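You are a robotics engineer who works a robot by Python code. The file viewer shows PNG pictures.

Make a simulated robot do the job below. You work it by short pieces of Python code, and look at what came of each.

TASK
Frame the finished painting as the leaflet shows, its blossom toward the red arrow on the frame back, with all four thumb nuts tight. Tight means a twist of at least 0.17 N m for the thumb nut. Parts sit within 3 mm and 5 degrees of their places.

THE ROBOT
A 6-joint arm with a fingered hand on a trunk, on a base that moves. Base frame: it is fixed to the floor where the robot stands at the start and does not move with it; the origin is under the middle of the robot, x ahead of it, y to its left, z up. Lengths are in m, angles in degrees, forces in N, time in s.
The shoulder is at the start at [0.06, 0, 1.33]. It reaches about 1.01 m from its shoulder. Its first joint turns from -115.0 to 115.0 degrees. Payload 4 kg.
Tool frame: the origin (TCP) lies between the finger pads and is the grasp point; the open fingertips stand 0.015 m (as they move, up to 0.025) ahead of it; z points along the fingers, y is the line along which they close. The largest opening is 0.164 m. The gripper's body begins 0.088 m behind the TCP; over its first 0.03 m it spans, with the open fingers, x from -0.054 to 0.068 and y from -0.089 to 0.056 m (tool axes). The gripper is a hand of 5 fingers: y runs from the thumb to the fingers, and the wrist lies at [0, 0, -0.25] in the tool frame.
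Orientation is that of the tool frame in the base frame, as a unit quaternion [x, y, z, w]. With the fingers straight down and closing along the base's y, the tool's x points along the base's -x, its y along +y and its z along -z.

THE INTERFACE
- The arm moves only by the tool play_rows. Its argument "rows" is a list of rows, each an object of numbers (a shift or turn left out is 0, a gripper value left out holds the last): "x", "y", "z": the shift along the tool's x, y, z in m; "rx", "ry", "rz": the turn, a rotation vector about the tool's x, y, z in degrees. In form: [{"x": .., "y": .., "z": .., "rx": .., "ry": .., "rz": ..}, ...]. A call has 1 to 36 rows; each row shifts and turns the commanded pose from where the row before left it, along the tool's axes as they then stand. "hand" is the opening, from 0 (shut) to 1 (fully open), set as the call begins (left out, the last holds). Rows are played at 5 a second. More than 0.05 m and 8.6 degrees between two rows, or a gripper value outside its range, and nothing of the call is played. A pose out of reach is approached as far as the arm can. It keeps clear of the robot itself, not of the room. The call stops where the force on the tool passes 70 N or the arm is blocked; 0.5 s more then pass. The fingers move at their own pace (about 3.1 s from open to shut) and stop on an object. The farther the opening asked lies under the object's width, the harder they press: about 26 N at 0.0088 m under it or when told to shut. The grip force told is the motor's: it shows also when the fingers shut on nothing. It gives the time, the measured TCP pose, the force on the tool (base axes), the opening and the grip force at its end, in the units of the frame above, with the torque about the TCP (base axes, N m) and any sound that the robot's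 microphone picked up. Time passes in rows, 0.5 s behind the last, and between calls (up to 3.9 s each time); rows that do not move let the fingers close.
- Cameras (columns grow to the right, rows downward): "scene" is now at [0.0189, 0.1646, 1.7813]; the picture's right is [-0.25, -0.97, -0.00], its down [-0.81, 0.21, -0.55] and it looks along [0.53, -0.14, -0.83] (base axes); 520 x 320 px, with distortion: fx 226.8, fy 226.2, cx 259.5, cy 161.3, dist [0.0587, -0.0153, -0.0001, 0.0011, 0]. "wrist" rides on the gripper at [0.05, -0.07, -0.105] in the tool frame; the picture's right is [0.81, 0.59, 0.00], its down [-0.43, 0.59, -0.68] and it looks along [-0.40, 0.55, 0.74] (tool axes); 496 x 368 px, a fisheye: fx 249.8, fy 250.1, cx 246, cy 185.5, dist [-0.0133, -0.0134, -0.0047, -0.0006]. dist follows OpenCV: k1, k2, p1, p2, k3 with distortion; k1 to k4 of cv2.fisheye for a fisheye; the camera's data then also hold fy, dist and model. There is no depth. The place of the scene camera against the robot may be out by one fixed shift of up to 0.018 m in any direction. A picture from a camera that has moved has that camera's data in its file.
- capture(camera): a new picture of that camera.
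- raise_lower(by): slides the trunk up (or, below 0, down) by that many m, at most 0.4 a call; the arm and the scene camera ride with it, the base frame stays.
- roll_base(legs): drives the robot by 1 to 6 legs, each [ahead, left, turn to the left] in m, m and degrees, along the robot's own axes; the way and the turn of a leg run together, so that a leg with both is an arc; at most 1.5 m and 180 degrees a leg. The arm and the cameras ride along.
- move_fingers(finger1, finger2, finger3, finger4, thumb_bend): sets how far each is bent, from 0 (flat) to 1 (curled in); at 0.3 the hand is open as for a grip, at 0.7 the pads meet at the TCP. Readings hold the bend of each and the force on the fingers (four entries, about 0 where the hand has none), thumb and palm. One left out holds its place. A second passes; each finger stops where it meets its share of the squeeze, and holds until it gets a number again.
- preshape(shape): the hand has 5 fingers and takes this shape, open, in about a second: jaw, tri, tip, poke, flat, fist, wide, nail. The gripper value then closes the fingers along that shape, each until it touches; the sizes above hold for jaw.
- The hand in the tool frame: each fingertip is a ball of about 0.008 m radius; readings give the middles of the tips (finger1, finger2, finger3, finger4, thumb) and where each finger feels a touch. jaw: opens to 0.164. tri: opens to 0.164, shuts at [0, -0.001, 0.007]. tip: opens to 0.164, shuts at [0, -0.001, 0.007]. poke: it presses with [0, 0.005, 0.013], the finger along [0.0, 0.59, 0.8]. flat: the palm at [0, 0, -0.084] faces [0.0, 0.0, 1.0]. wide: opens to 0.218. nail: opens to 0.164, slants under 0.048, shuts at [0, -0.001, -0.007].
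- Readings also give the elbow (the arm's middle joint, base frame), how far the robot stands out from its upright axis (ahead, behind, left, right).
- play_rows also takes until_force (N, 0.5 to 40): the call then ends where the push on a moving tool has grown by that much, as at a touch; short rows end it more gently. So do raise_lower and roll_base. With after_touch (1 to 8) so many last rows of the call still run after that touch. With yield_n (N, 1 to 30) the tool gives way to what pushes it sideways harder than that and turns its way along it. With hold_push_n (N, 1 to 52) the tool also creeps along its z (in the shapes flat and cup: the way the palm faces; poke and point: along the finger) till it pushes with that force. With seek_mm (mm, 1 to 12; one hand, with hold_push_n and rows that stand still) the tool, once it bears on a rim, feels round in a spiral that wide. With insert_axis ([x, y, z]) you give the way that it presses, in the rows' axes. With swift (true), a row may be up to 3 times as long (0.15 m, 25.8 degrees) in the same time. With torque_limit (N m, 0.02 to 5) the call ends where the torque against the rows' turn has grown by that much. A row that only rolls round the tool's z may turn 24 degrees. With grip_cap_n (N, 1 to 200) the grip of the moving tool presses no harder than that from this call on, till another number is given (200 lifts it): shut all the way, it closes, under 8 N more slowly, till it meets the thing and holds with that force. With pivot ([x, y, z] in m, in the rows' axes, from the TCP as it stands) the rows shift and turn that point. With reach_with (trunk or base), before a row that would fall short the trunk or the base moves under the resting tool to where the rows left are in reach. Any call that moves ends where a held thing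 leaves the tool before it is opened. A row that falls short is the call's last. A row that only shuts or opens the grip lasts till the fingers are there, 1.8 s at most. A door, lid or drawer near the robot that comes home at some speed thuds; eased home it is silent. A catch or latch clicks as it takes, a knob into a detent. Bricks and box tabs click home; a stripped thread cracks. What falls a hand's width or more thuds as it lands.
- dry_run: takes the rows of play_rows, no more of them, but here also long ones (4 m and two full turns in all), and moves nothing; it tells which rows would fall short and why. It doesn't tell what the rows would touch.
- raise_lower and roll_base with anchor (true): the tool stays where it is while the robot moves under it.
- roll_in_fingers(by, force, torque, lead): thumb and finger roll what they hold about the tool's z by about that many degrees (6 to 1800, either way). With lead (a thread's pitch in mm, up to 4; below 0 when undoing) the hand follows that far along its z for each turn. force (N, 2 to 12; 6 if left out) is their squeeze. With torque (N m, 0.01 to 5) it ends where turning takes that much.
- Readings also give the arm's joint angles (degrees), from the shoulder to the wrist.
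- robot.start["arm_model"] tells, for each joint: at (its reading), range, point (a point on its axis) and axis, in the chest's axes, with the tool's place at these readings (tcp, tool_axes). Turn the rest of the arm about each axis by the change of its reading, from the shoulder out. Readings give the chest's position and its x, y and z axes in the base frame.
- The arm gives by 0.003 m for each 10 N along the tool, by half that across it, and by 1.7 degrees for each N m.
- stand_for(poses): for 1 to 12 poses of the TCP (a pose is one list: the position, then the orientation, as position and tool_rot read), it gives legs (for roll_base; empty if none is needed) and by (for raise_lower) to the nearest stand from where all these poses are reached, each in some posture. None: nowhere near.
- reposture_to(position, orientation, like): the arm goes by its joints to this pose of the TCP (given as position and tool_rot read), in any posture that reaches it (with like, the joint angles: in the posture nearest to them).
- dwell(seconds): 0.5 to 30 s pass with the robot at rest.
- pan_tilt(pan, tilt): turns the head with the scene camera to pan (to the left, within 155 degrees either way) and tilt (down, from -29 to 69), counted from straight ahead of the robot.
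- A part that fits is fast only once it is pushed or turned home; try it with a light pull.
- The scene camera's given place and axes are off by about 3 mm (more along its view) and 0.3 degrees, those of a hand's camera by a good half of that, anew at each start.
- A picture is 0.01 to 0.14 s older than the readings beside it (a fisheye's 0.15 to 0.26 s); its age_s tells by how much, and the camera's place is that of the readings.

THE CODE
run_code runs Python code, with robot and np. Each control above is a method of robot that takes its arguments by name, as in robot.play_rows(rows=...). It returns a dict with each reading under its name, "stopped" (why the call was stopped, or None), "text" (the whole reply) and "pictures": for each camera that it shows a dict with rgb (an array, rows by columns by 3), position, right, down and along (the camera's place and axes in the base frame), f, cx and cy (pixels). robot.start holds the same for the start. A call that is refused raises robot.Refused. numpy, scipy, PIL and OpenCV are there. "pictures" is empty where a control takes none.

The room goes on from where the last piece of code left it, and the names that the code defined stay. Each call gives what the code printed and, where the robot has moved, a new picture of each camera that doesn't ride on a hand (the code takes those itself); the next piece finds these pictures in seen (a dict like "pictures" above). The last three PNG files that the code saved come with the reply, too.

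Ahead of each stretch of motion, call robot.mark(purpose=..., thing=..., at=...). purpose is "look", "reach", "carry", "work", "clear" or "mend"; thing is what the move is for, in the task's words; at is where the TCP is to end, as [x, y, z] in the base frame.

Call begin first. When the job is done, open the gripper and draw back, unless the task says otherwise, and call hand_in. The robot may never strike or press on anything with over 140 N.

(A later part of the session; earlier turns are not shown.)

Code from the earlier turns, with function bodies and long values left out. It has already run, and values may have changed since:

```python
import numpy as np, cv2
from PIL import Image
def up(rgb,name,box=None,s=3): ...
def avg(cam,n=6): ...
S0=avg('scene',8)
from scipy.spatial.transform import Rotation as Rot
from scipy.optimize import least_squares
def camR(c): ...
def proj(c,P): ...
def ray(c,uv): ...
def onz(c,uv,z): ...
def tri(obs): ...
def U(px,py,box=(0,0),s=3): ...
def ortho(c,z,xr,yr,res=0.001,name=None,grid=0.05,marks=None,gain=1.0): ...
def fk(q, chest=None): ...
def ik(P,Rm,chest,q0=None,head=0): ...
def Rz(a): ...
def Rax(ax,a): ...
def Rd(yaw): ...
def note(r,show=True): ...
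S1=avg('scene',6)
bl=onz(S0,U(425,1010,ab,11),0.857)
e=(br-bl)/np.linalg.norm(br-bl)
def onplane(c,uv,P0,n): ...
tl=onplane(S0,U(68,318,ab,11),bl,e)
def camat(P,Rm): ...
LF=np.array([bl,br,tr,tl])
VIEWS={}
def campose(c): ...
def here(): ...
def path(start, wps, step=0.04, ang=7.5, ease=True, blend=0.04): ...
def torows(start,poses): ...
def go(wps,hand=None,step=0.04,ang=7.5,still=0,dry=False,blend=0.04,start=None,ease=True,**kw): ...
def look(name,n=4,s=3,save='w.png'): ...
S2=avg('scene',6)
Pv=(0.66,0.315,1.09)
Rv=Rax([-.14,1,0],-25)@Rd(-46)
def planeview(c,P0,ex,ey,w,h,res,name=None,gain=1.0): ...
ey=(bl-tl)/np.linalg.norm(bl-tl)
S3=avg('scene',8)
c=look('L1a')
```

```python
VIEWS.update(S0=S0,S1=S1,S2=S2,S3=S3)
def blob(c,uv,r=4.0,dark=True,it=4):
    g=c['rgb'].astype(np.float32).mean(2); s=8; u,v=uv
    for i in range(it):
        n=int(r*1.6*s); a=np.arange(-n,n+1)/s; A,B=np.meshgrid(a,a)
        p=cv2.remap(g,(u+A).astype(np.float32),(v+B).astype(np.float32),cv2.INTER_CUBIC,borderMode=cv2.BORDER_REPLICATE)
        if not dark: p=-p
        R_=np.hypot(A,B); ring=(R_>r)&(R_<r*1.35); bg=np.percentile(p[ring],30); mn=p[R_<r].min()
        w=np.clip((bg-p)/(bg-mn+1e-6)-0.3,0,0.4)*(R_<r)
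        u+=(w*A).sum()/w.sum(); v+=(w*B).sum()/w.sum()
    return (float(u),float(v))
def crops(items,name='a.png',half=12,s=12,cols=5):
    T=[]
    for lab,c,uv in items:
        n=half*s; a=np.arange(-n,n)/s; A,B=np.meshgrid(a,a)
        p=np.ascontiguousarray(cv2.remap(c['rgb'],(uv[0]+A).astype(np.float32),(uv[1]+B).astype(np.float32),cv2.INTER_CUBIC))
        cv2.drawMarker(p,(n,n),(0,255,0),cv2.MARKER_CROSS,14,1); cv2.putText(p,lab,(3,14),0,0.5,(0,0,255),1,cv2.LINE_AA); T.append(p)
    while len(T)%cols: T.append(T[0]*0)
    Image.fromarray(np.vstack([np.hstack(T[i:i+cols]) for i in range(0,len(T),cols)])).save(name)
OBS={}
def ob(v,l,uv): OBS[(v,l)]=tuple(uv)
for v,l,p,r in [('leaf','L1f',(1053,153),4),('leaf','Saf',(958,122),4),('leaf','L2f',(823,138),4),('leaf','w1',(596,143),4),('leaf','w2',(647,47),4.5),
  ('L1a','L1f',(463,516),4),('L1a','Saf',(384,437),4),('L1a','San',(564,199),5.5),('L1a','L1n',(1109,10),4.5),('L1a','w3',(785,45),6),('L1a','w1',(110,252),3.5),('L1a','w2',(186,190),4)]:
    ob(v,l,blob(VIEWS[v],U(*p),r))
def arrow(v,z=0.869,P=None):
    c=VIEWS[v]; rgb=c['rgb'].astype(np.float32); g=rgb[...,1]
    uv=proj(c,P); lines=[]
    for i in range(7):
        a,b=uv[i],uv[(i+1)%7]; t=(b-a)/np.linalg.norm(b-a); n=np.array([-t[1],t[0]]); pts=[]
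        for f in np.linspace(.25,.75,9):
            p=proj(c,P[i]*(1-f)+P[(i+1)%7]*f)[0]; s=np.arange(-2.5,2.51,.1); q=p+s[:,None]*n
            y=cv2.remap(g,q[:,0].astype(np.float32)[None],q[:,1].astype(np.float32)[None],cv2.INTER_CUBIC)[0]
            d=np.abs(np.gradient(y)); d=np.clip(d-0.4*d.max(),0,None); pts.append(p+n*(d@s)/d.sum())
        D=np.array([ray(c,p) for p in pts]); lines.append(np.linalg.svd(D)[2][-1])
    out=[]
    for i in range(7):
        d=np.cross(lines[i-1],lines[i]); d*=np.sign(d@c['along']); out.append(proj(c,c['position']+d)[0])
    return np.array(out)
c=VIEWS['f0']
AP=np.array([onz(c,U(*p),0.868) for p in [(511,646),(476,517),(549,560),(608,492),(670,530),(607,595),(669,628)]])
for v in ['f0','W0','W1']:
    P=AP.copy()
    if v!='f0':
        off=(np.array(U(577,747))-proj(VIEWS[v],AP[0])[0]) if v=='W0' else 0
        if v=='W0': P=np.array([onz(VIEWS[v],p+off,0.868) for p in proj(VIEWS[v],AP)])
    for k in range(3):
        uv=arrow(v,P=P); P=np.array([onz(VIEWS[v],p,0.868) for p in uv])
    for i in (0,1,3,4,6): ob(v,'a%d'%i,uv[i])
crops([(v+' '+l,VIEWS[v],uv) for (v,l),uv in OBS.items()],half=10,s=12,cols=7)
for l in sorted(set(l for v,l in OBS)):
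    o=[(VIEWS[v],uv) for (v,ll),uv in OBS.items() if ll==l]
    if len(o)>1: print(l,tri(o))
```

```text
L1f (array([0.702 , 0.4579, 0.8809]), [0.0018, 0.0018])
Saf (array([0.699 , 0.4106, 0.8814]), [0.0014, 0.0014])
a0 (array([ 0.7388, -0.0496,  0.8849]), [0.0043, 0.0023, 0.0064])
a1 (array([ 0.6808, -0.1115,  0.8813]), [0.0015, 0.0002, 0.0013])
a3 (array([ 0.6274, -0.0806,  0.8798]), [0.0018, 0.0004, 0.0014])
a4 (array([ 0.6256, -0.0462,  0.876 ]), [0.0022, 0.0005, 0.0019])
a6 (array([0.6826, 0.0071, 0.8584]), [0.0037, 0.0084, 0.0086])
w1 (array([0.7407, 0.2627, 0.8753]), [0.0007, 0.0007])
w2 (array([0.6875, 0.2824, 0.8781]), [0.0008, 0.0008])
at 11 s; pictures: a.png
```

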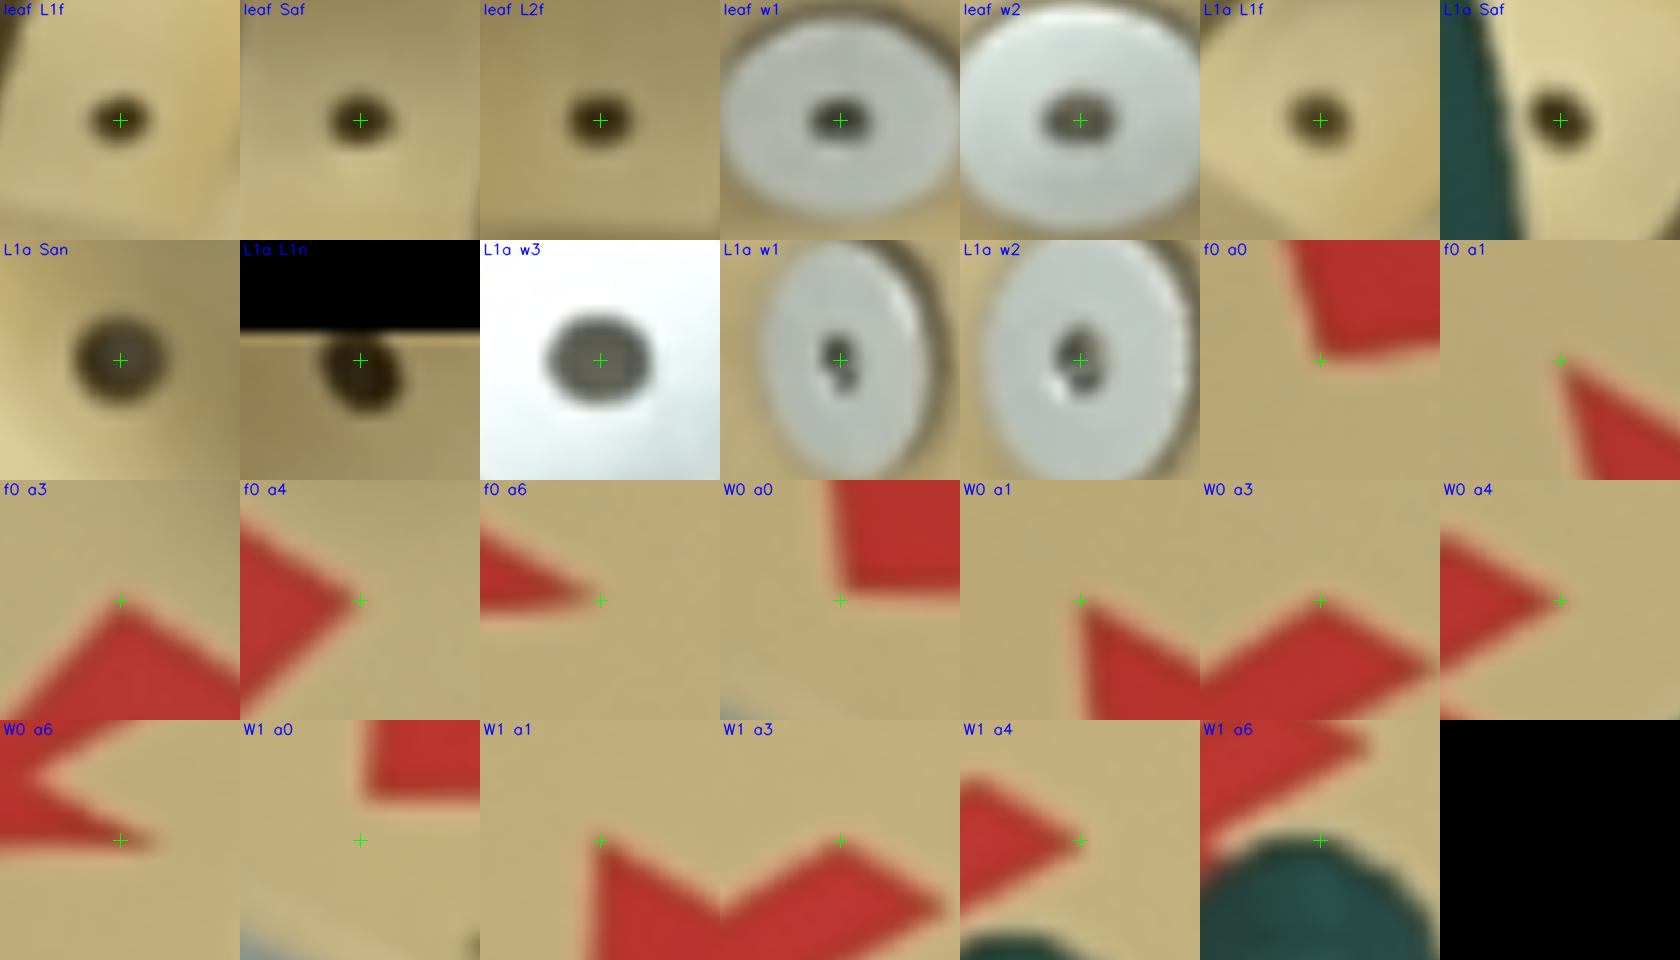

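```python
for k in [('W1','a0'),('W1','a6'),('W0','a6')]: OBS.pop(k)
ob('L1a','L1n',(OBS[('L1a','L1n')][0]+0.25,OBS[('L1a','L1n')][1]+0.6))
up(VIEWS['f0']['rgb'],'a.png',(180,0,390,280),6)
up(VIEWS['W0']['rgb'],'b.png',(130,140,340,290),8)
up(VIEWS['W1']['rgb'],'c.png',(130,130,340,280),8)
```

```text
at 11 s; pictures: a.png, b.png, c.png
```

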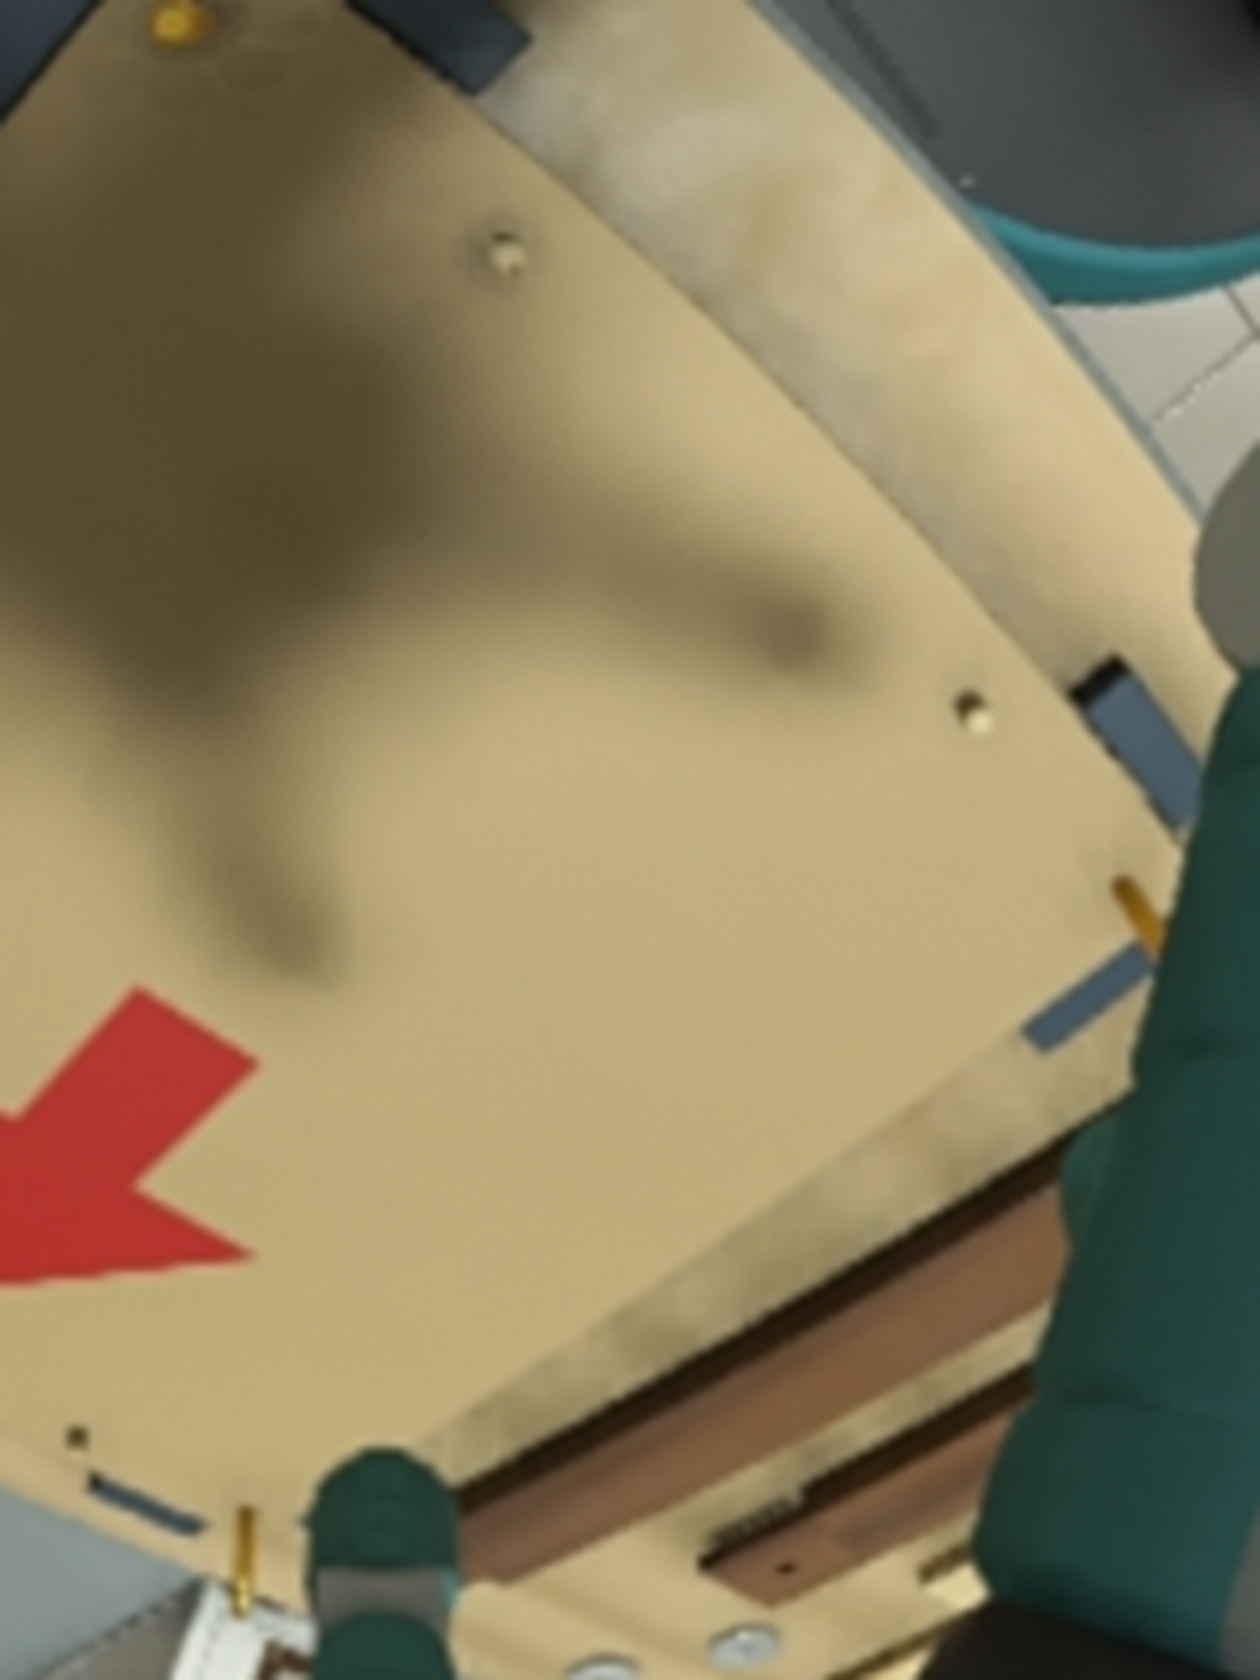

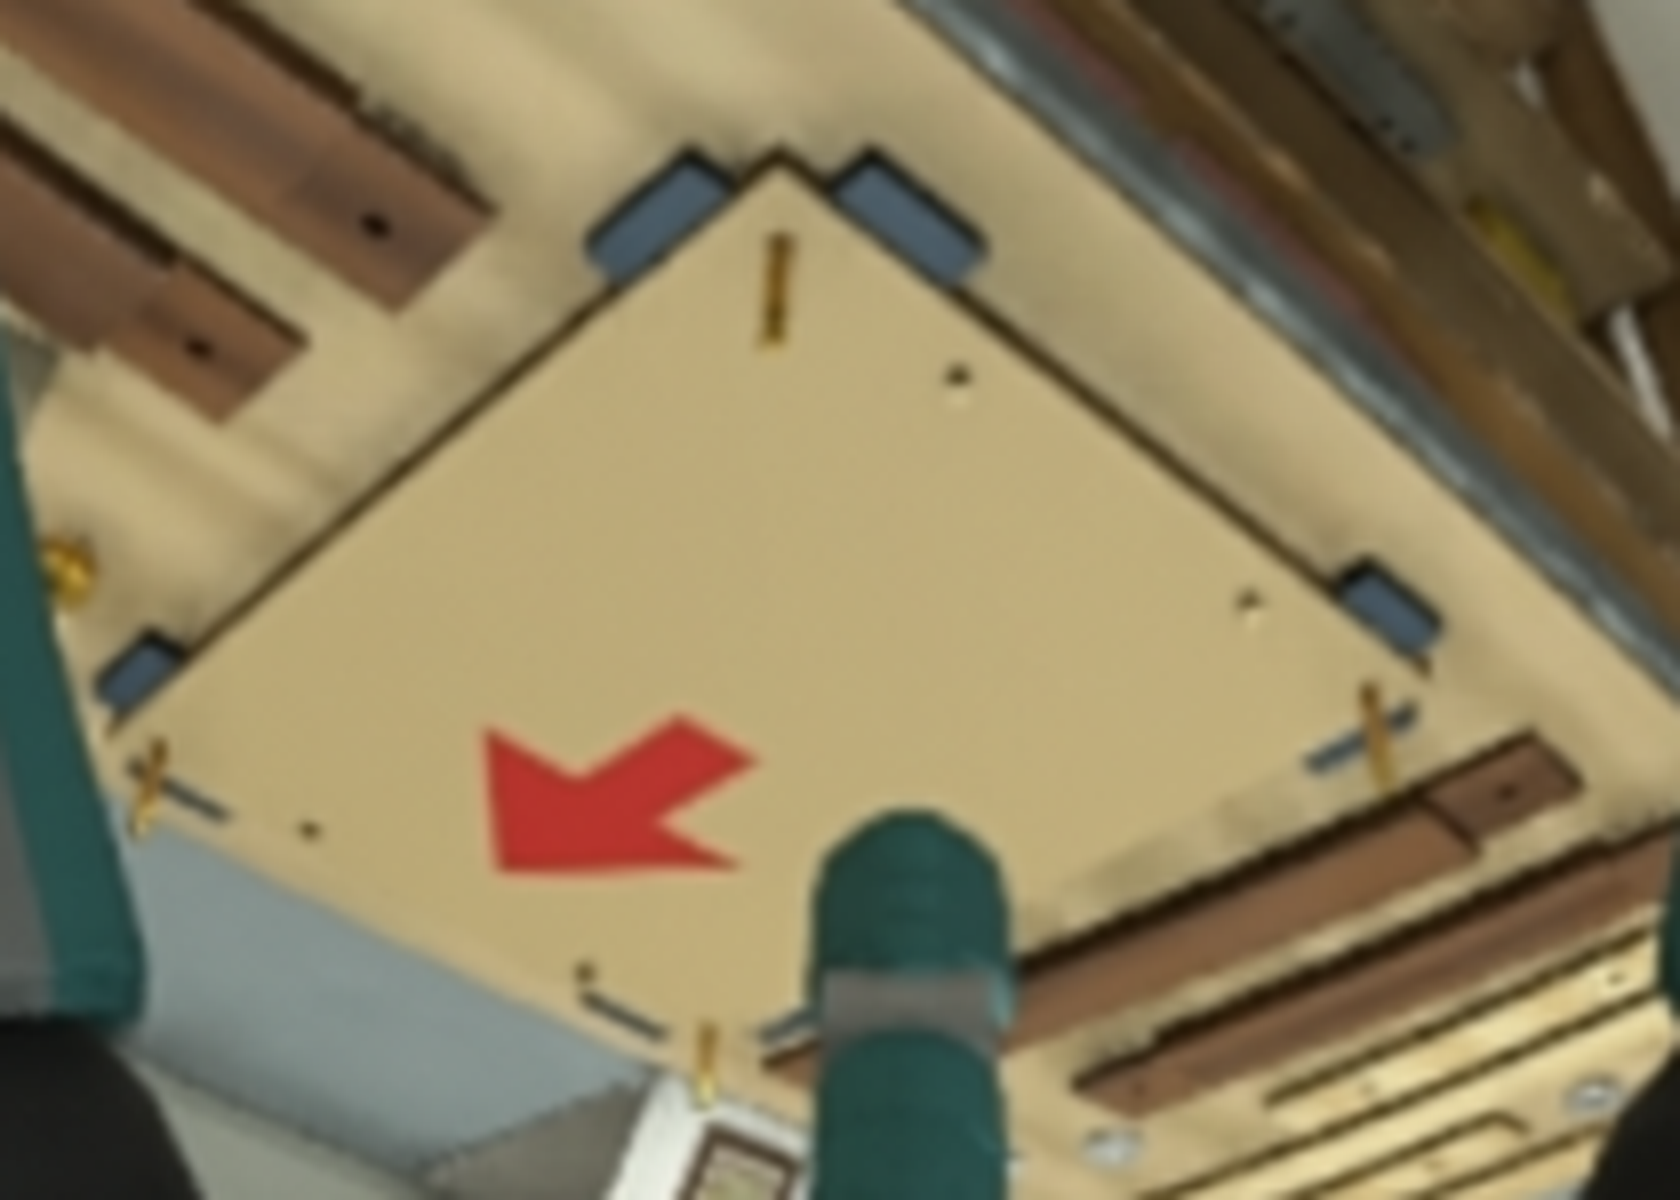

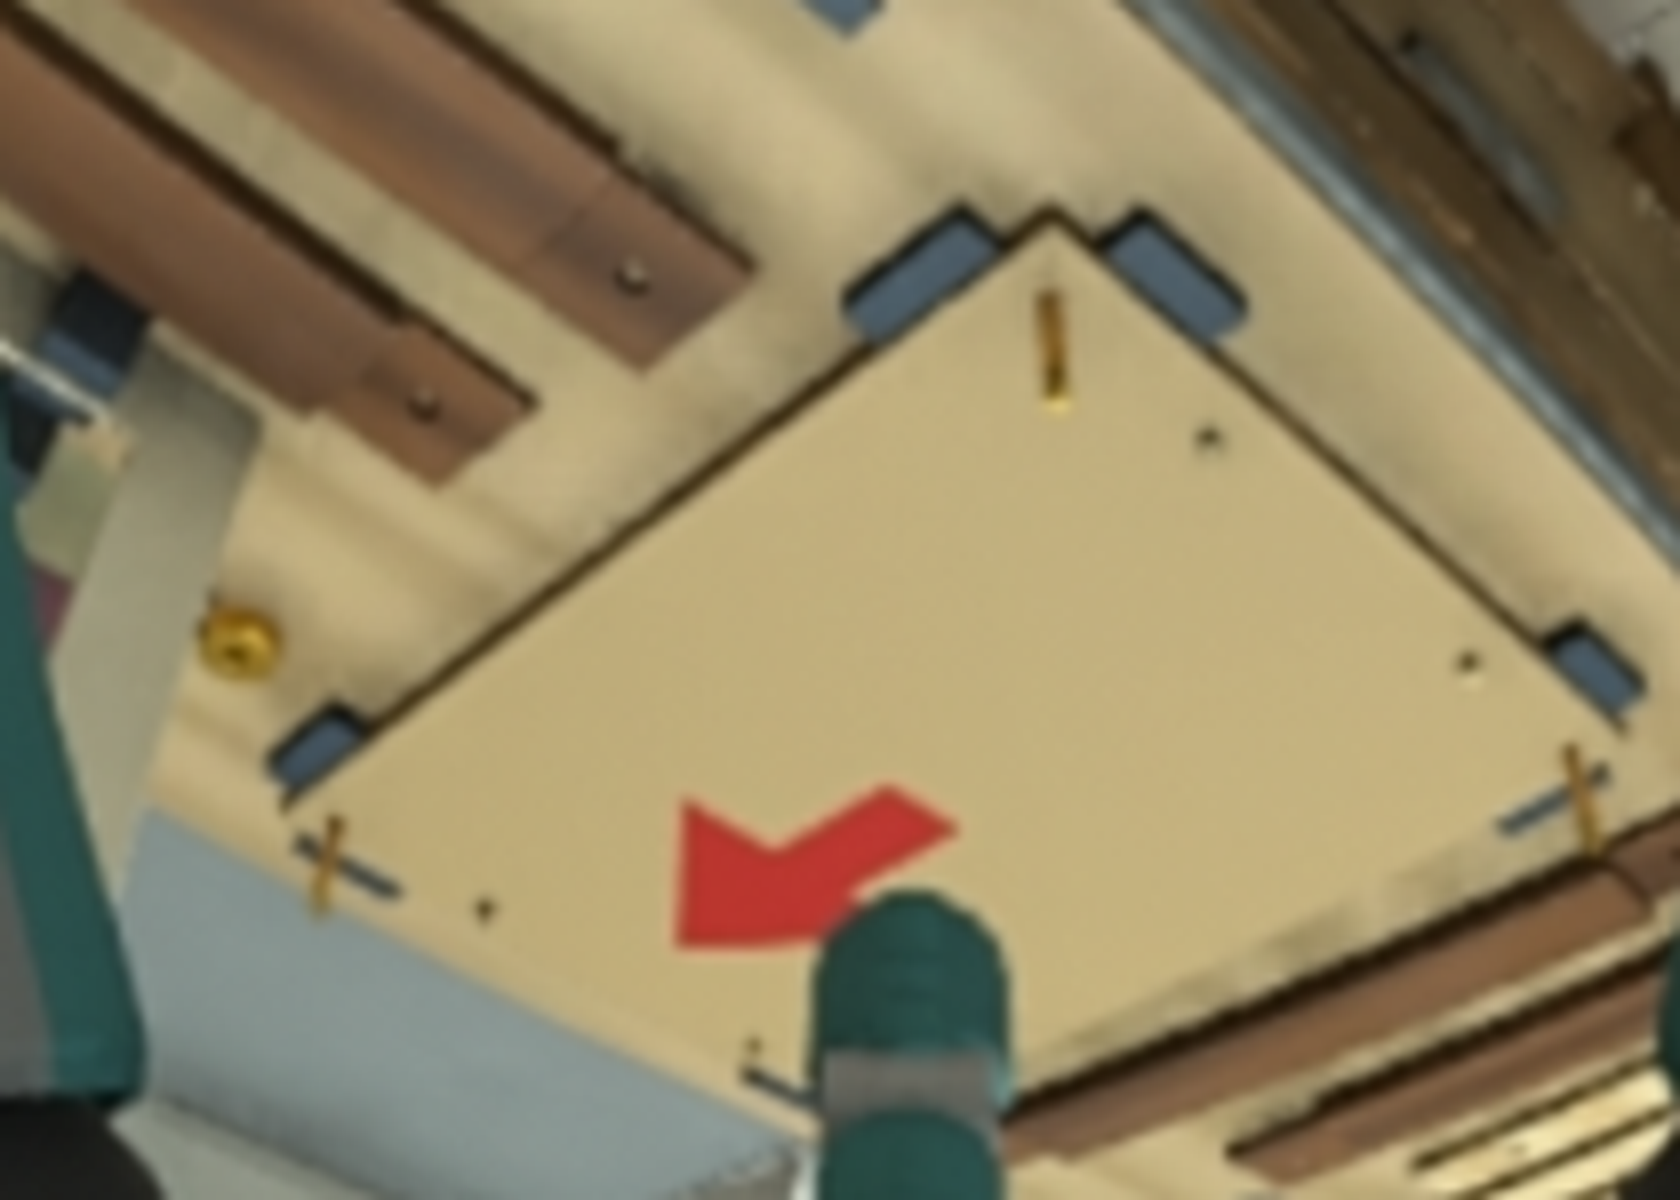

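```python
def obs(v,box,s,d):
    for l,p in d.items(): ob(v,l,U(*p,box,s))
obs('f0',(180,0),6,{'pNRt':(178,22),'dNRt':(507,257),'dNLt':(978,720),'pNLb':(1123,884),'dFLm':(77,1440),'pFLb':(246,1512),'pFLt':(242,1608),'RSLf':(786,1567),'w2':(745,1645)})
obs('W0',(130,140),8,{'pNRb':(781,240),'pNRt':(771,348),'dNRm':(958,380),'dNLm':(1249,606),'pNLb':(1370,688),'pNLt':(1385,788),'pFRb':(158,743),'pFRt':(143,828),'dFRm':(308,832),'dFLm':(584,974),'pFLb':(708,1027),'pFLt':(706,1102),'RSRl':(374,225),'RLRl':(197,347),'RLLn':(1507,792),'w2':(1112,1147),'w3':(1595,1095)})
obs('W1',(130,130),8,{'pNRb':(1048,298),'pNRt':(1058,402),'dNRm':(1209,441),'dNLm':(1468,668),'pNLb':(1570,750),'pNLt':(1594,848),'pFRb':(336,822),'pFRt':(319,912),'dFRm':(485,911),'dFLm':(753,1047),'RSRl':(631,275),'RLRl':(424,404),'a0':(677,948)})
obs('S0',(135,110),8,{'L1f':(196,439),'L1n':(293,902),'Saf':(282,426),'San':(336,585),'L2f':(371,376),'L2n':(496,814),'Sbf':(519,564),'Sbn':(577,748),'w1':(534,326),'w2':(512,399),'w3':(352,720),'a0':(1022,226),'a1':(1138,275),'a6':(980,328),'a3':(1117,357),'a4':(1071,376),'RSLf':(622,435),'RSLn':(731,798),'RLLn':(857,702),'RLLf':(725,290)})
obs('leaf',(0,0),3,{'pFLb':(229,181),'pFLt':(200,229),'dFLm':(150,208),'dFRm':(40,258)})
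CAL={'w':np.zeros(6),'s':np.zeros(6)}; VD={}
def cal(c,x=None,vd=None):
    k='w' if c['model']=='fisheye' else 's'; x=CAL[k] if x is None else x
    M=camR(c); d=dict(c); d['position']=c['position']+(M.T@x[:3] if k=='w' else x[:3])
    M=Rot.from_rotvec(x[3:6]).as_matrix()@M
    if vd is not None:
        d['position']=d['position']+vd[:3]; M=M@Rot.from_rotvec(vd[3:]).as_matrix().T
    d.update(right=M[0],down=M[1],along=M[2]); return d
PAR=dict(cx=0.63,cy=-0.05,th=8.2,zb=0.875,a=0.155,b=0.12,h=0.04,d=0.06,hd=0.006,zs=0.878,zw=0.872,LL=0.31,LS=0.12)
def zkey(l):
    if l[0]=='a': return 'zb'
    if l[:2] in('L1','L2','Sa','Sb'): return 'zs'
    if l[0]=='w': return 'zw'
def LMp(l,par,free):
    if l[0] in 'pd' and len(l)==4:
        su=1 if l[1]=='F' else -1; sv=1 if l[2]=='L' else -1
        hh=par['h'] if l[0]=='p' else par['hd']; z=par['zb']+{'b':0,'t':hh,'m':hh/2}[l[3]]
        t=np.radians(par['th']); u=su*par['a']; v=sv*(par['b'] if l[0]=='p' else par['d'])
        return np.array([par['cx']+u*np.cos(t)-v*np.sin(t),par['cy']+u*np.sin(t)+v*np.cos(t),z])
    p=np.array(free[l]); 
    if zkey(l): p=np.r_[p[:2],par[zkey(l)]]
    return p
FREE={}; PRI={}
def BA(sv=0.0003,sr=0.05,show=True):
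    labs=sorted(set(l for v,l in OBS if not(l[0] in 'pd' and len(l)==4)))
    for l in labs:
        if l not in FREE:
            v=[v for v,ll in OBS if ll==l][0]; FREE[l]=onz(cal(VIEWS[v]),OBS[(v,l)],0.878)
    keys=list(PAR); vs=sorted(set(v for v,l in OBS)); by={v:[l for vv,l in OBS if vv==v] for v in vs}
    x0=np.r_[CAL['w'],CAL['s'],[PAR[k] for k in keys],np.concatenate([FREE[l] for l in labs]),np.zeros(6*len(vs))]
    def un(x):
        par=dict(zip(keys,x[12:12+len(keys)])); o=12+len(keys); fr={l:x[o+3*i:o+3*i+3] for i,l in enumerate(labs)}; o+=3*len(labs)
        return par,fr,{v:x[o+6*i:o+6*i+6] for i,v in enumerate(vs)}
    def res(x,split=False):
        par,fr,vd=un(x); out=[]; D={}
        for v in vs:
            c=cal(VIEWS[v],x[:6] if VIEWS[v]['model']=='fisheye' else x[6:12],vd[v])
            e_=proj(c,[LMp(l,par,fr) for l in by[v]])-np.array([OBS[(v,l)] for l in by[v]]); D[v]=e_; out.append(e_.ravel()/0.3)
            out.append(vd[v][:3]/sv); out.append(vd[v][3:]/np.radians(sr))
        if split: return D
        out+= [x[:3]/0.002,x[3:6]/np.radians(.25),x[6:9]/0.012,x[9:12]/np.radians(.4)]
        out.append([(fr[l][2]-0.88)/0.03 for l in labs])
        g=lambda l:LMp(l,par,fr)
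        out.append([(np.linalg.norm(g(a)-g(b))-L)/0.0002 for a,b,L in [('L1f','L1n',2*par['a']),('L2f','L2n',2*par['a']),('Saf','San',2*par['d']),('Sbf','Sbn',2*par['d'])]])
        out.append([(par[k]-m)/s_ for k,(m,s_) in PRI.items()]+[par['LL']-.31,par['LS']-.12])
        return np.concatenate(out)
    s=least_squares(res,x0,loss='soft_l1',f_scale=2.,x_scale='jac',max_nfev=30)
    par,fr,vd=un(s.x); PAR.update(par); CAL['w']=s.x[:6]; CAL['s']=s.x[6:12]; VD.update(vd)
    for l in labs: FREE[l]=LMp(l,par,fr)
    if show:
        sd=np.sqrt(np.diag(np.linalg.pinv(s.jac.T@s.jac)))
        print('cost',round(s.cost,1),'n',len(OBS)); print('w mm',CAL['w'][:3]*1e3,sd[:3]*1e3,'deg',np.degrees(CAL['w'][3:]),np.degrees(sd[3:6])); print('s',CAL['s'][:3]*1e3,np.degrees(CAL['s'][3:]))
        print({k:(round(float(par[k]),4),round(float(sd[12+i]),4)) for i,k in enumerate(keys)})
        for v,e_ in res(s.x,True).items():
            n=np.linalg.norm(e_,axis=1); print(v,'rms %.2f'%np.sqrt((n**2).mean()),[(by[v][i],e_[i].round(1).tolist()) for i in np.where(n>0.8)[0]],(vd[v][:3]*1e3).round(1),np.degrees(vd[v][3:]).round(2))
def LM(l): return LMp(l,PAR,FREE)
BA()
for l in FREE: print(l,FREE[l])
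```

```text
cost 63.7 n 87
w mm [-0.7696  1.8328 -0.7536] [1.1819 1.702  1.2416] deg [ 0.1867 -0.2336  0.3058] [0.0673 0.0645 0.0685]
s [  5.0573 -12.6496  -0.7919] [-0.3208 -0.0339  0.1669]
{'cx': (0.6173, 0.0009), 'cy': (-0.0639, 0.0011), 'th': (8.345, 0.0862), 'zb': (0.8844, 0.002), 'a': (0.1497, 0.0002), 'b': (0.1197, 0.0002), 'h': (0.0349, 0.0004), 'd': (0.0598, 0.0002), 'hd': (0.005, 0.0006), 'zs': (0.8806, 0.002), 'zw': (0.8731, 0.0021), 'LL': (0.31, 1.0), 'LS': (0.12, 1.0)}
L1a rms 0.27 [] [-0.1 -0.1  0. ] [ 0.01 -0.   -0.04]
S0 rms 0.23 [] [ 0. -0. -0.] [-0. -0.  0.]
W0 rms 0.43 [('pNRt', [0.2, -1.0]), ('pFRt', [-0.8, 0.5])] [-0.1 -0.2 -0.1] [-0.    0.01 -0.06]
W1 rms 0.38 [('pNLt', [-0.1, -0.8])] [-0.3  0.1 -0.1] [-0.02  0.04  0.06]
f0 rms 0.37 [] [1.  0.2 0.1] [ 0.05 -0.05 -0.01]
leaf rms 0.35 [] [-0.1 -0.   0. ] [-0.06  0.    0.05]
L1f [0.7039 0.4598 0.8806]
L1n [0.4077 0.4158 0.8806]
L2f [0.7252 0.359  0.8806]
L2n [0.429  0.3148 0.8806]
RLLf [0.7382 0.1432 0.88  ]
RLLn [0.442  0.1214 0.8779]
RLRl [ 0.6309 -0.2668  0.8841]
RSLf [0.6434 0.2199 0.8842]
RSLn [0.4066 0.1961 0.88  ]
RSRl [ 0.5605 -0.2673  0.8867]
Saf [0.702  0.4122 0.8806]
San [0.5851 0.387  0.8806]
Sbf [0.573  0.2878 0.8806]
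Sbn [0.4547 0.2701 0.8806]
a0 [ 0.7386 -0.0465  0.8844]
a1 [ 0.6811 -0.1088  0.8844]
a3 [ 0.6264 -0.0792  0.8844]
a4 [ 0.6214 -0.0478  0.8844]
a6 [ 0.6654 -0.0033  0.8844]
w1 [0.7465 0.2622 0.8731]
w2 [0.6938 0.2815 0.8731]
w3 [0.5041 0.3852 0.8731]
at 11 s; pictures: none, as the robot has not moved
```

```python
def mid(a,b):
    A,B=LM(a),LM(b); return (A+B)/2, np.degrees(np.arctan2(A[1]-B[1],A[0]-B[0]))
m,yw=mid('L1f','L1n'); print(m,yw)
r=go([((m[0],m[1],0.915),Rd(yw))],hand=0.26,step=0.01)
print(r['fingertips'],r['bend'])
c=look('L1b')
```

```text
[0.5558 0.4378 0.8806] 8.440232276485792
t=13.7 P [0.5578, 0.4367, 0.9167] z [-0.002 -0.004 -1.   ] y [-0.142  0.99  -0.004] F [0.6, -0.8, -0.4] T [0.02, -0.01, -0.01] w 0.0464 g 1.3 stop None
   > joints allow a turn about the tool's z of: [220.0, -120.0]
   cam-TCP [0.5574 0.4382 0.9159] err mm [1.5 0.4 0.9] deg [-0.12  0.07 -0.46]
[[0.1116, -0.0363, -0.0101], [0.0156, 0.0218, 0.0065], [-0.0157, 0.0205, 0.0059], [-0.112, -0.0358, -0.0095], [0.0, -0.03, 0.0057]] [0.0, 0.62, 0.62, 0.0, 0.58]
at 14 s; pictures: scene, w.png
```

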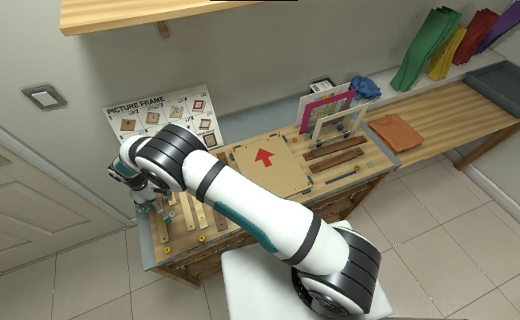

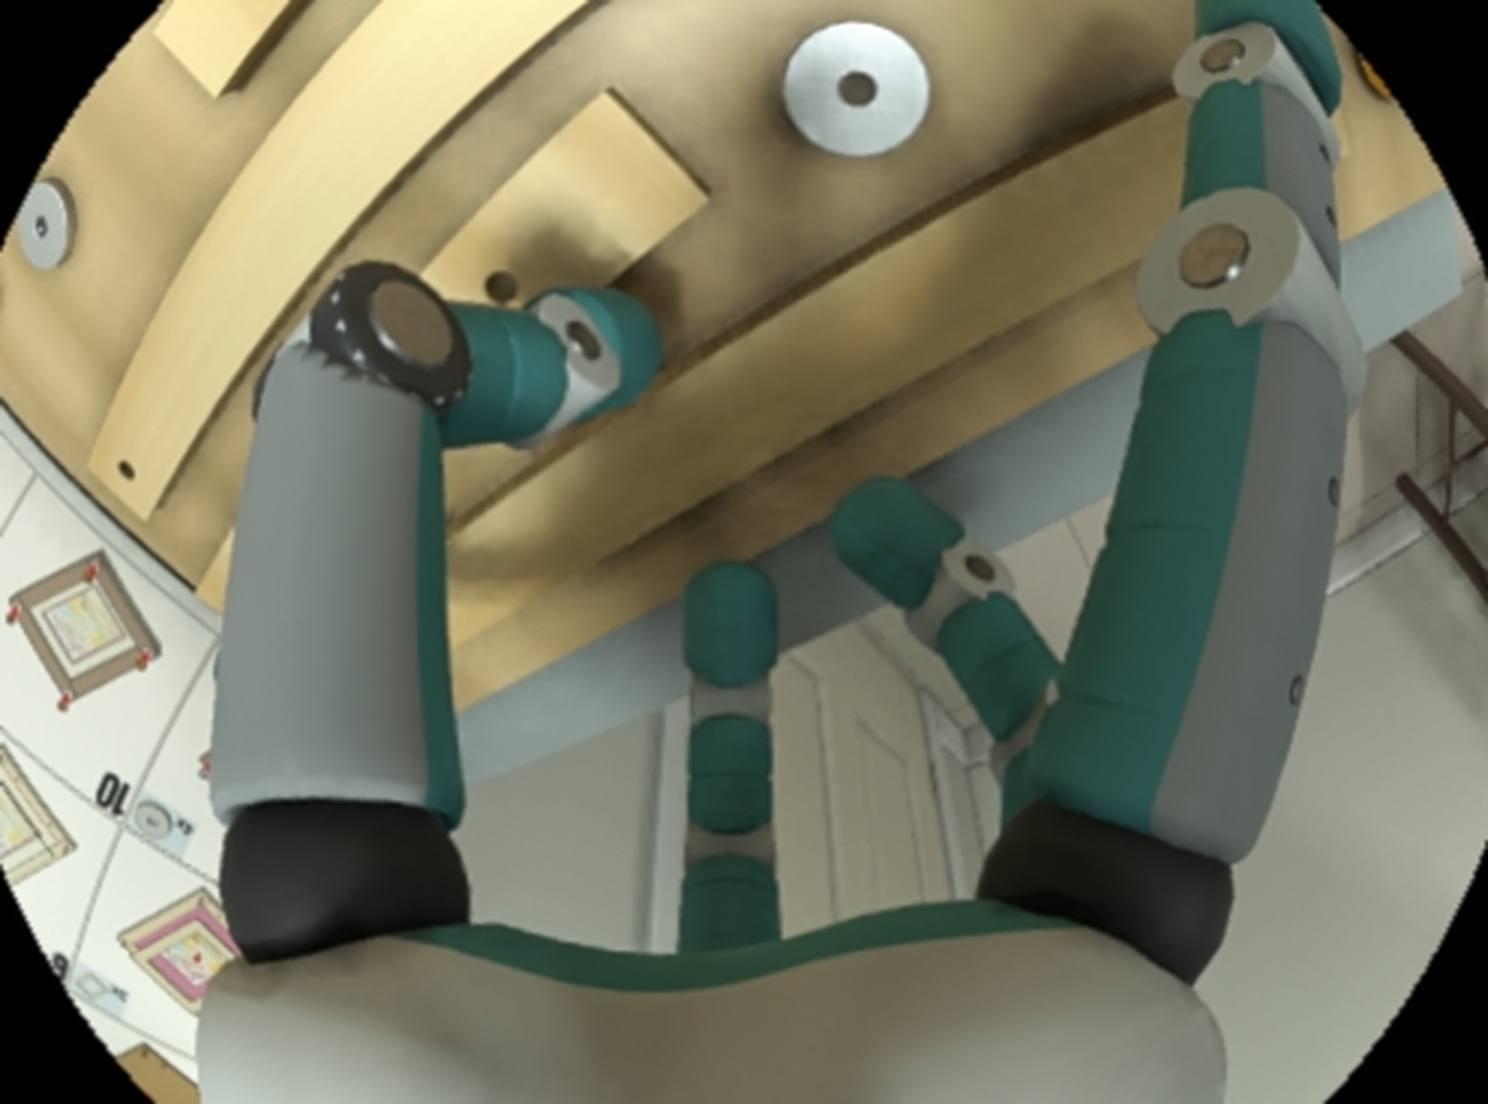

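```python
def auto(v,labs,dark=True,show='a.png',dia=0.0072):
    c=cal(VIEWS[v]); it=[]
    for l in labs:
        P=LM(l); uv=proj(c,P)[0]; r=max(3.0,0.85*dia*c['f']/np.linalg.norm(P-c['position']))
        q=blob(c,uv,r,dark); print(l,uv.round(1),(np.array(q)-uv).round(2)); ob(v,l,q); it.append((l,c,q))
    if show: crops(it,show,half=12,s=10,cols=6)
print(robot.capture(camera='wrist')['text'])
auto('L1b',['San','w3','w2','L2f'])
BA()
m,yw=mid('L1f','L1n'); print(m,yw)
_=ortho(cal(VIEWS['L1b']),PAR['zs'],(0.40,0.76),(0.3,0.50),0.0003,'b.png',0.02,marks=[LM('L1f'),LM('L1n'),m,LM('San')])
```

```text
taken
San [168.8  91.1] [-3.18  4.73]
w3 [287.4  24.5] [-2.16  4.79]
w2 [15.5 71.7] [-2.01  3.1 ]
L2f [ 42.4 154. ] [-0.71  2.26]
cost 83.2 n 91
w mm [ 1.2154  2.7444 -1.0072] [1.1625 1.8212 1.3079] deg [ 0.3057 -0.1953  0.2824] [0.063  0.0629 0.0687]
s [  4.4241 -10.5775   0.854 ] [-0.3259 -0.0279  0.0821]
{'cx': (0.6169, 0.0009), 'cy': (-0.0618, 0.0012), 'th': (8.3252, 0.0867), 'zb': (0.8858, 0.0021), 'a': (0.1499, 0.0002), 'b': (0.1197, 0.0002), 'h': (0.0349, 0.0004), 'd': (0.0598, 0.0002), 'hd': (0.0049, 0.0006), 'zs': (0.8818, 0.0021), 'zw': (0.8754, 0.0022), 'LL': (0.31, 1.0), 'LS': (0.12, 1.0)}
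L1a rms 0.34 [] [0.7 0.3 0.4] [ 0.05 -0.11 -0.07]
L1b rms 0.32 [] [-0.9 -0.5 -0.4] [-0.03  0.05  0.03]
S0 rms 0.24 [] [ 0. -0.  0.] [-0. -0.  0.]
W0 rms 0.42 [('pNRt', [0.2, -0.9]), ('pFRt', [-0.8, 0.5])] [-0.1 -0.2 -0.1] [-0.01  0.03 -0.06]
W1 rms 0.38 [('pNLt', [-0.1, -0.8])] [-0.3  0.1 -0.1] [-0.03  0.05  0.06]
f0 rms 0.39 [('pNLb', [0.2, 0.8])] [1.2 0.2 0.3] [ 0.06 -0.05 -0.01]
leaf rms 0.33 [] [-0.1 -0.   0. ] [-0.06  0.01  0.05]
[0.5564 0.4402 0.8818] 8.398718513152465
at 14 s; pictures: a.png, b.png
```

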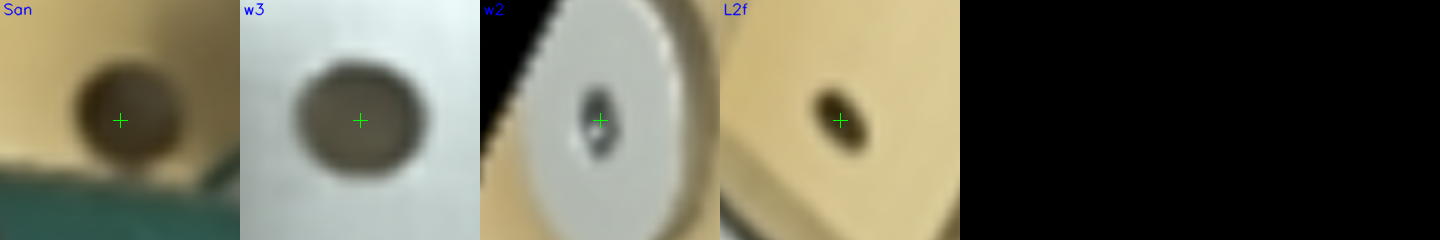

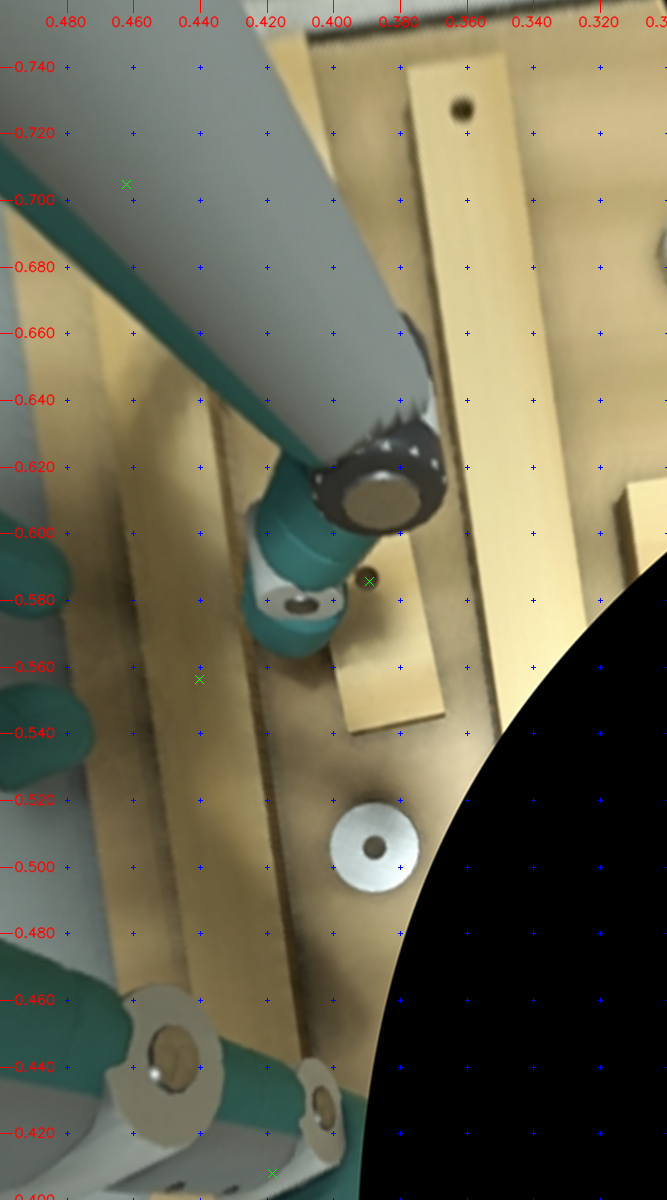

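```python
def ex(yaw): return np.array([np.cos(np.radians(yaw)),np.sin(np.radians(yaw)),0])
def ey_(yaw): return ex(yaw+90)
EZ=np.array([0,0,1.])
def play(poses,st=None,**kw):
    st=st or here(); rows=torows(st,poses)+[dict(x=0.0)]*kw.pop('still',0)
    r=note(robot.play_rows(rows=rows,**kw)); P,Rm=here(); print('   cam-TCP',P.round(4),'yaw %.2f'%yawof(Rm)); return r
def yawof(Rm): return np.degrees(np.arctan2(-Rm[1,0],-Rm[0,0]))
def descend(P,Rm,zslow,zend,f=3,fine=0.001,first=0.005,**kw):
    st=here(); P=np.array(P,float); A=np.r_[P[:2],zslow]
    poses=path(st,[(A,Rm)],step=first,ang=2,ease=False)
    n=int(np.ceil((zslow-zend)/fine)); poses+=[(np.r_[P[:2],z],Rm) for z in np.linspace(zslow,zend,n+1)[1:]]
    return play(poses,st,until_force=f,**kw)
G=m+0.0024*ey_(yw)-0.01*ex(yw)
r=descend(G,Rd(yw),0.896,0.880,f=3,fine=0.001)
print(r['fingertips'],r['finger forces'])
c=look('L1c')
```

```text
t=18.2 P [0.546, 0.4399, 0.8841] z [-0.002 -0.004 -1.   ] y [-0.15   0.989 -0.004] F [0.0, -0.2, 1.9] T [-0.05, -0.01, 0.01] w 0.0429 g 0.1 stop stopped in row 20: the force on the tool changed by as much as was asked; the commanded pose now lies on the row's line, as far along as the tool got
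   > touch: [-, [0.0123, 0.0248, 0.016], -, -, [-0.0018, -0.0309, 0.0168]]
   > joints allow a turn about the tool's z of: [220.0, -120.0]
   > stopped in row 20: the force on the tool changed by as much as was asked; the commanded pose now lies on the row's line, as far along as the tool got
   cam-TCP [0.5444 0.4412 0.8852] yaw 8.63
[[0.1106, -0.0358, -0.0096], [0.0173, 0.0225, 0.0053], [-0.0171, 0.0239, 0.0063], [-0.1107, -0.035, -0.0097], [0.0, -0.0289, 0.0079]] [0.0, 0.4, 0.1, 0.1, 0.6, 0.1]
at 18 s; pictures: scene, w.png
```

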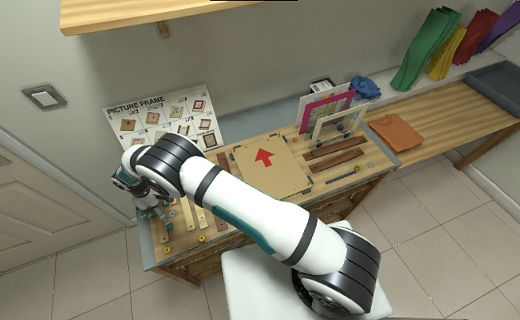

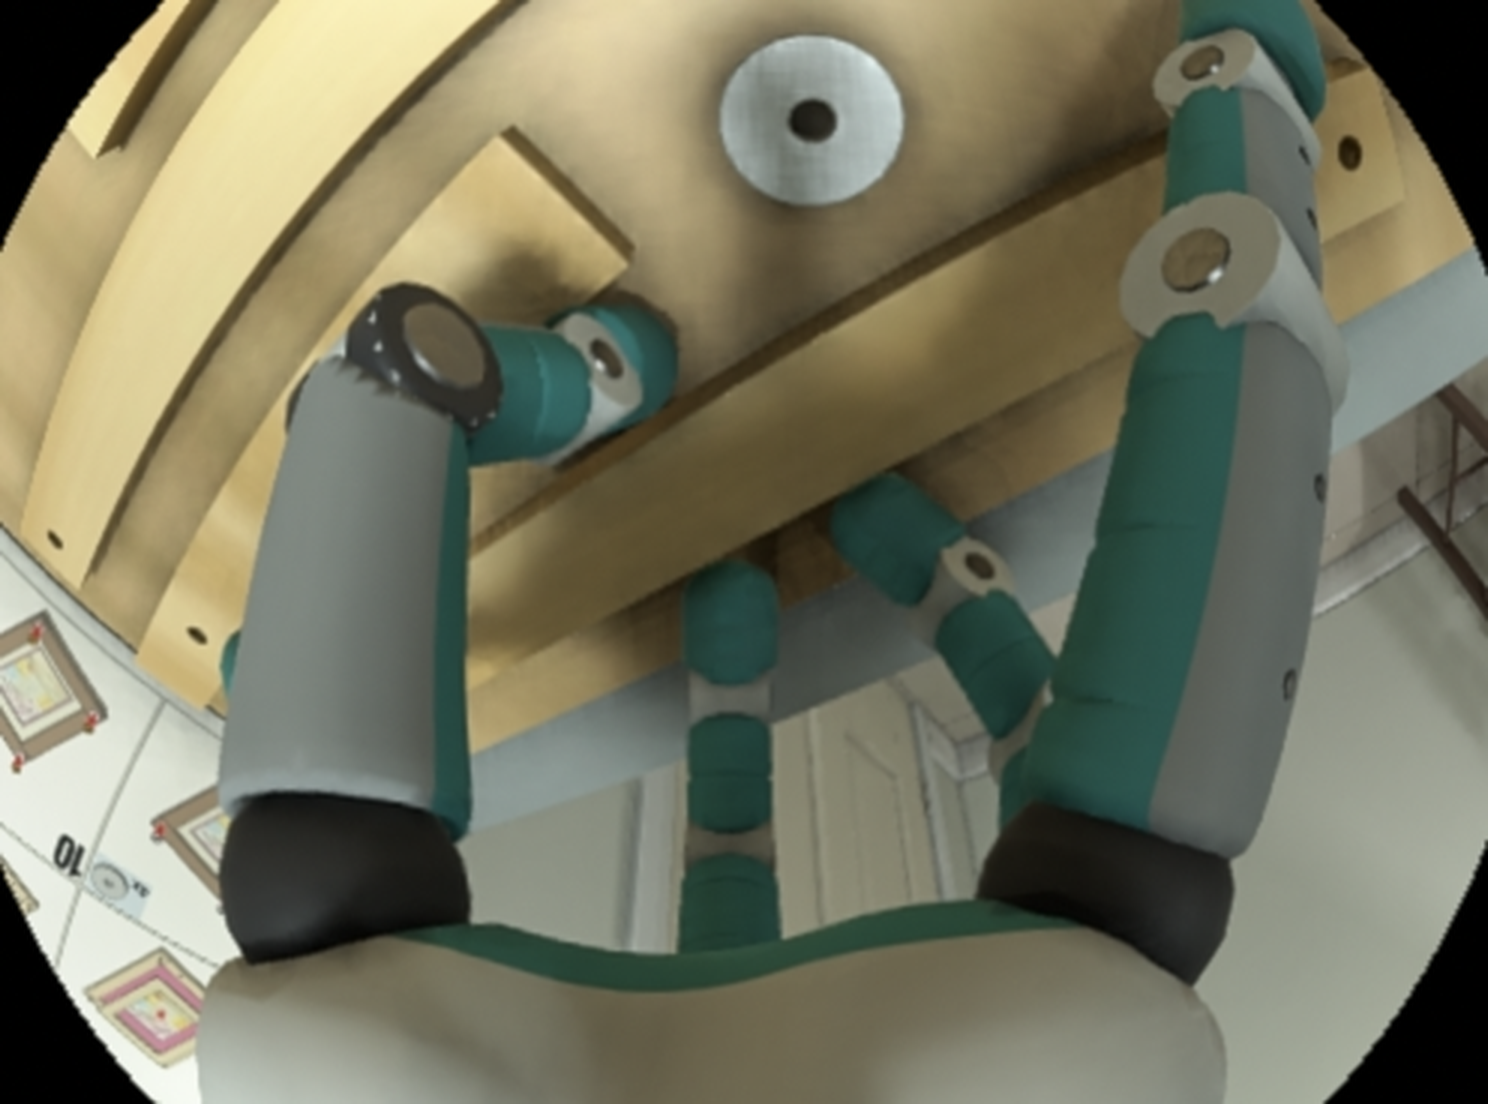

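```python
r=note(robot.play_rows(rows=[dict(z=0.0)]*3,hand=0.05,grip_cap_n=14))
print(r['fingertips'],r['finger forces'])
c=look('L1d')
```

```text
t=19.3 P [0.5455, 0.4394, 0.8844] z [-0.004 -0.006 -1.   ] y [-0.15   0.989 -0.006] F [-0.1, 0.4, 0.2] T [-0.02, 0.01, 0.03] w 0.0296 g 13.9 stop None
   > mean force: [-0.09, -0.14, 2.37]
   > touch: [-, [0.0119, 0.0133, 0.0064], [-0.0117, 0.0134, 0.0064], -, [0.0002, -0.0172, 0.0074]]
   > joints allow a turn about the tool's z of: [220.0, -120.0]
[[0.1065, -0.0334, -0.0051], [0.0121, 0.0187, 0.0067], [-0.012, 0.0188, 0.006], [-0.1068, -0.0341, -0.0055], [0.0001, -0.0217, 0.0058]] [0.1, 7.7, 6.9, 0.0, 14.8, 0.1]
at 19 s; pictures: scene, w.png
```

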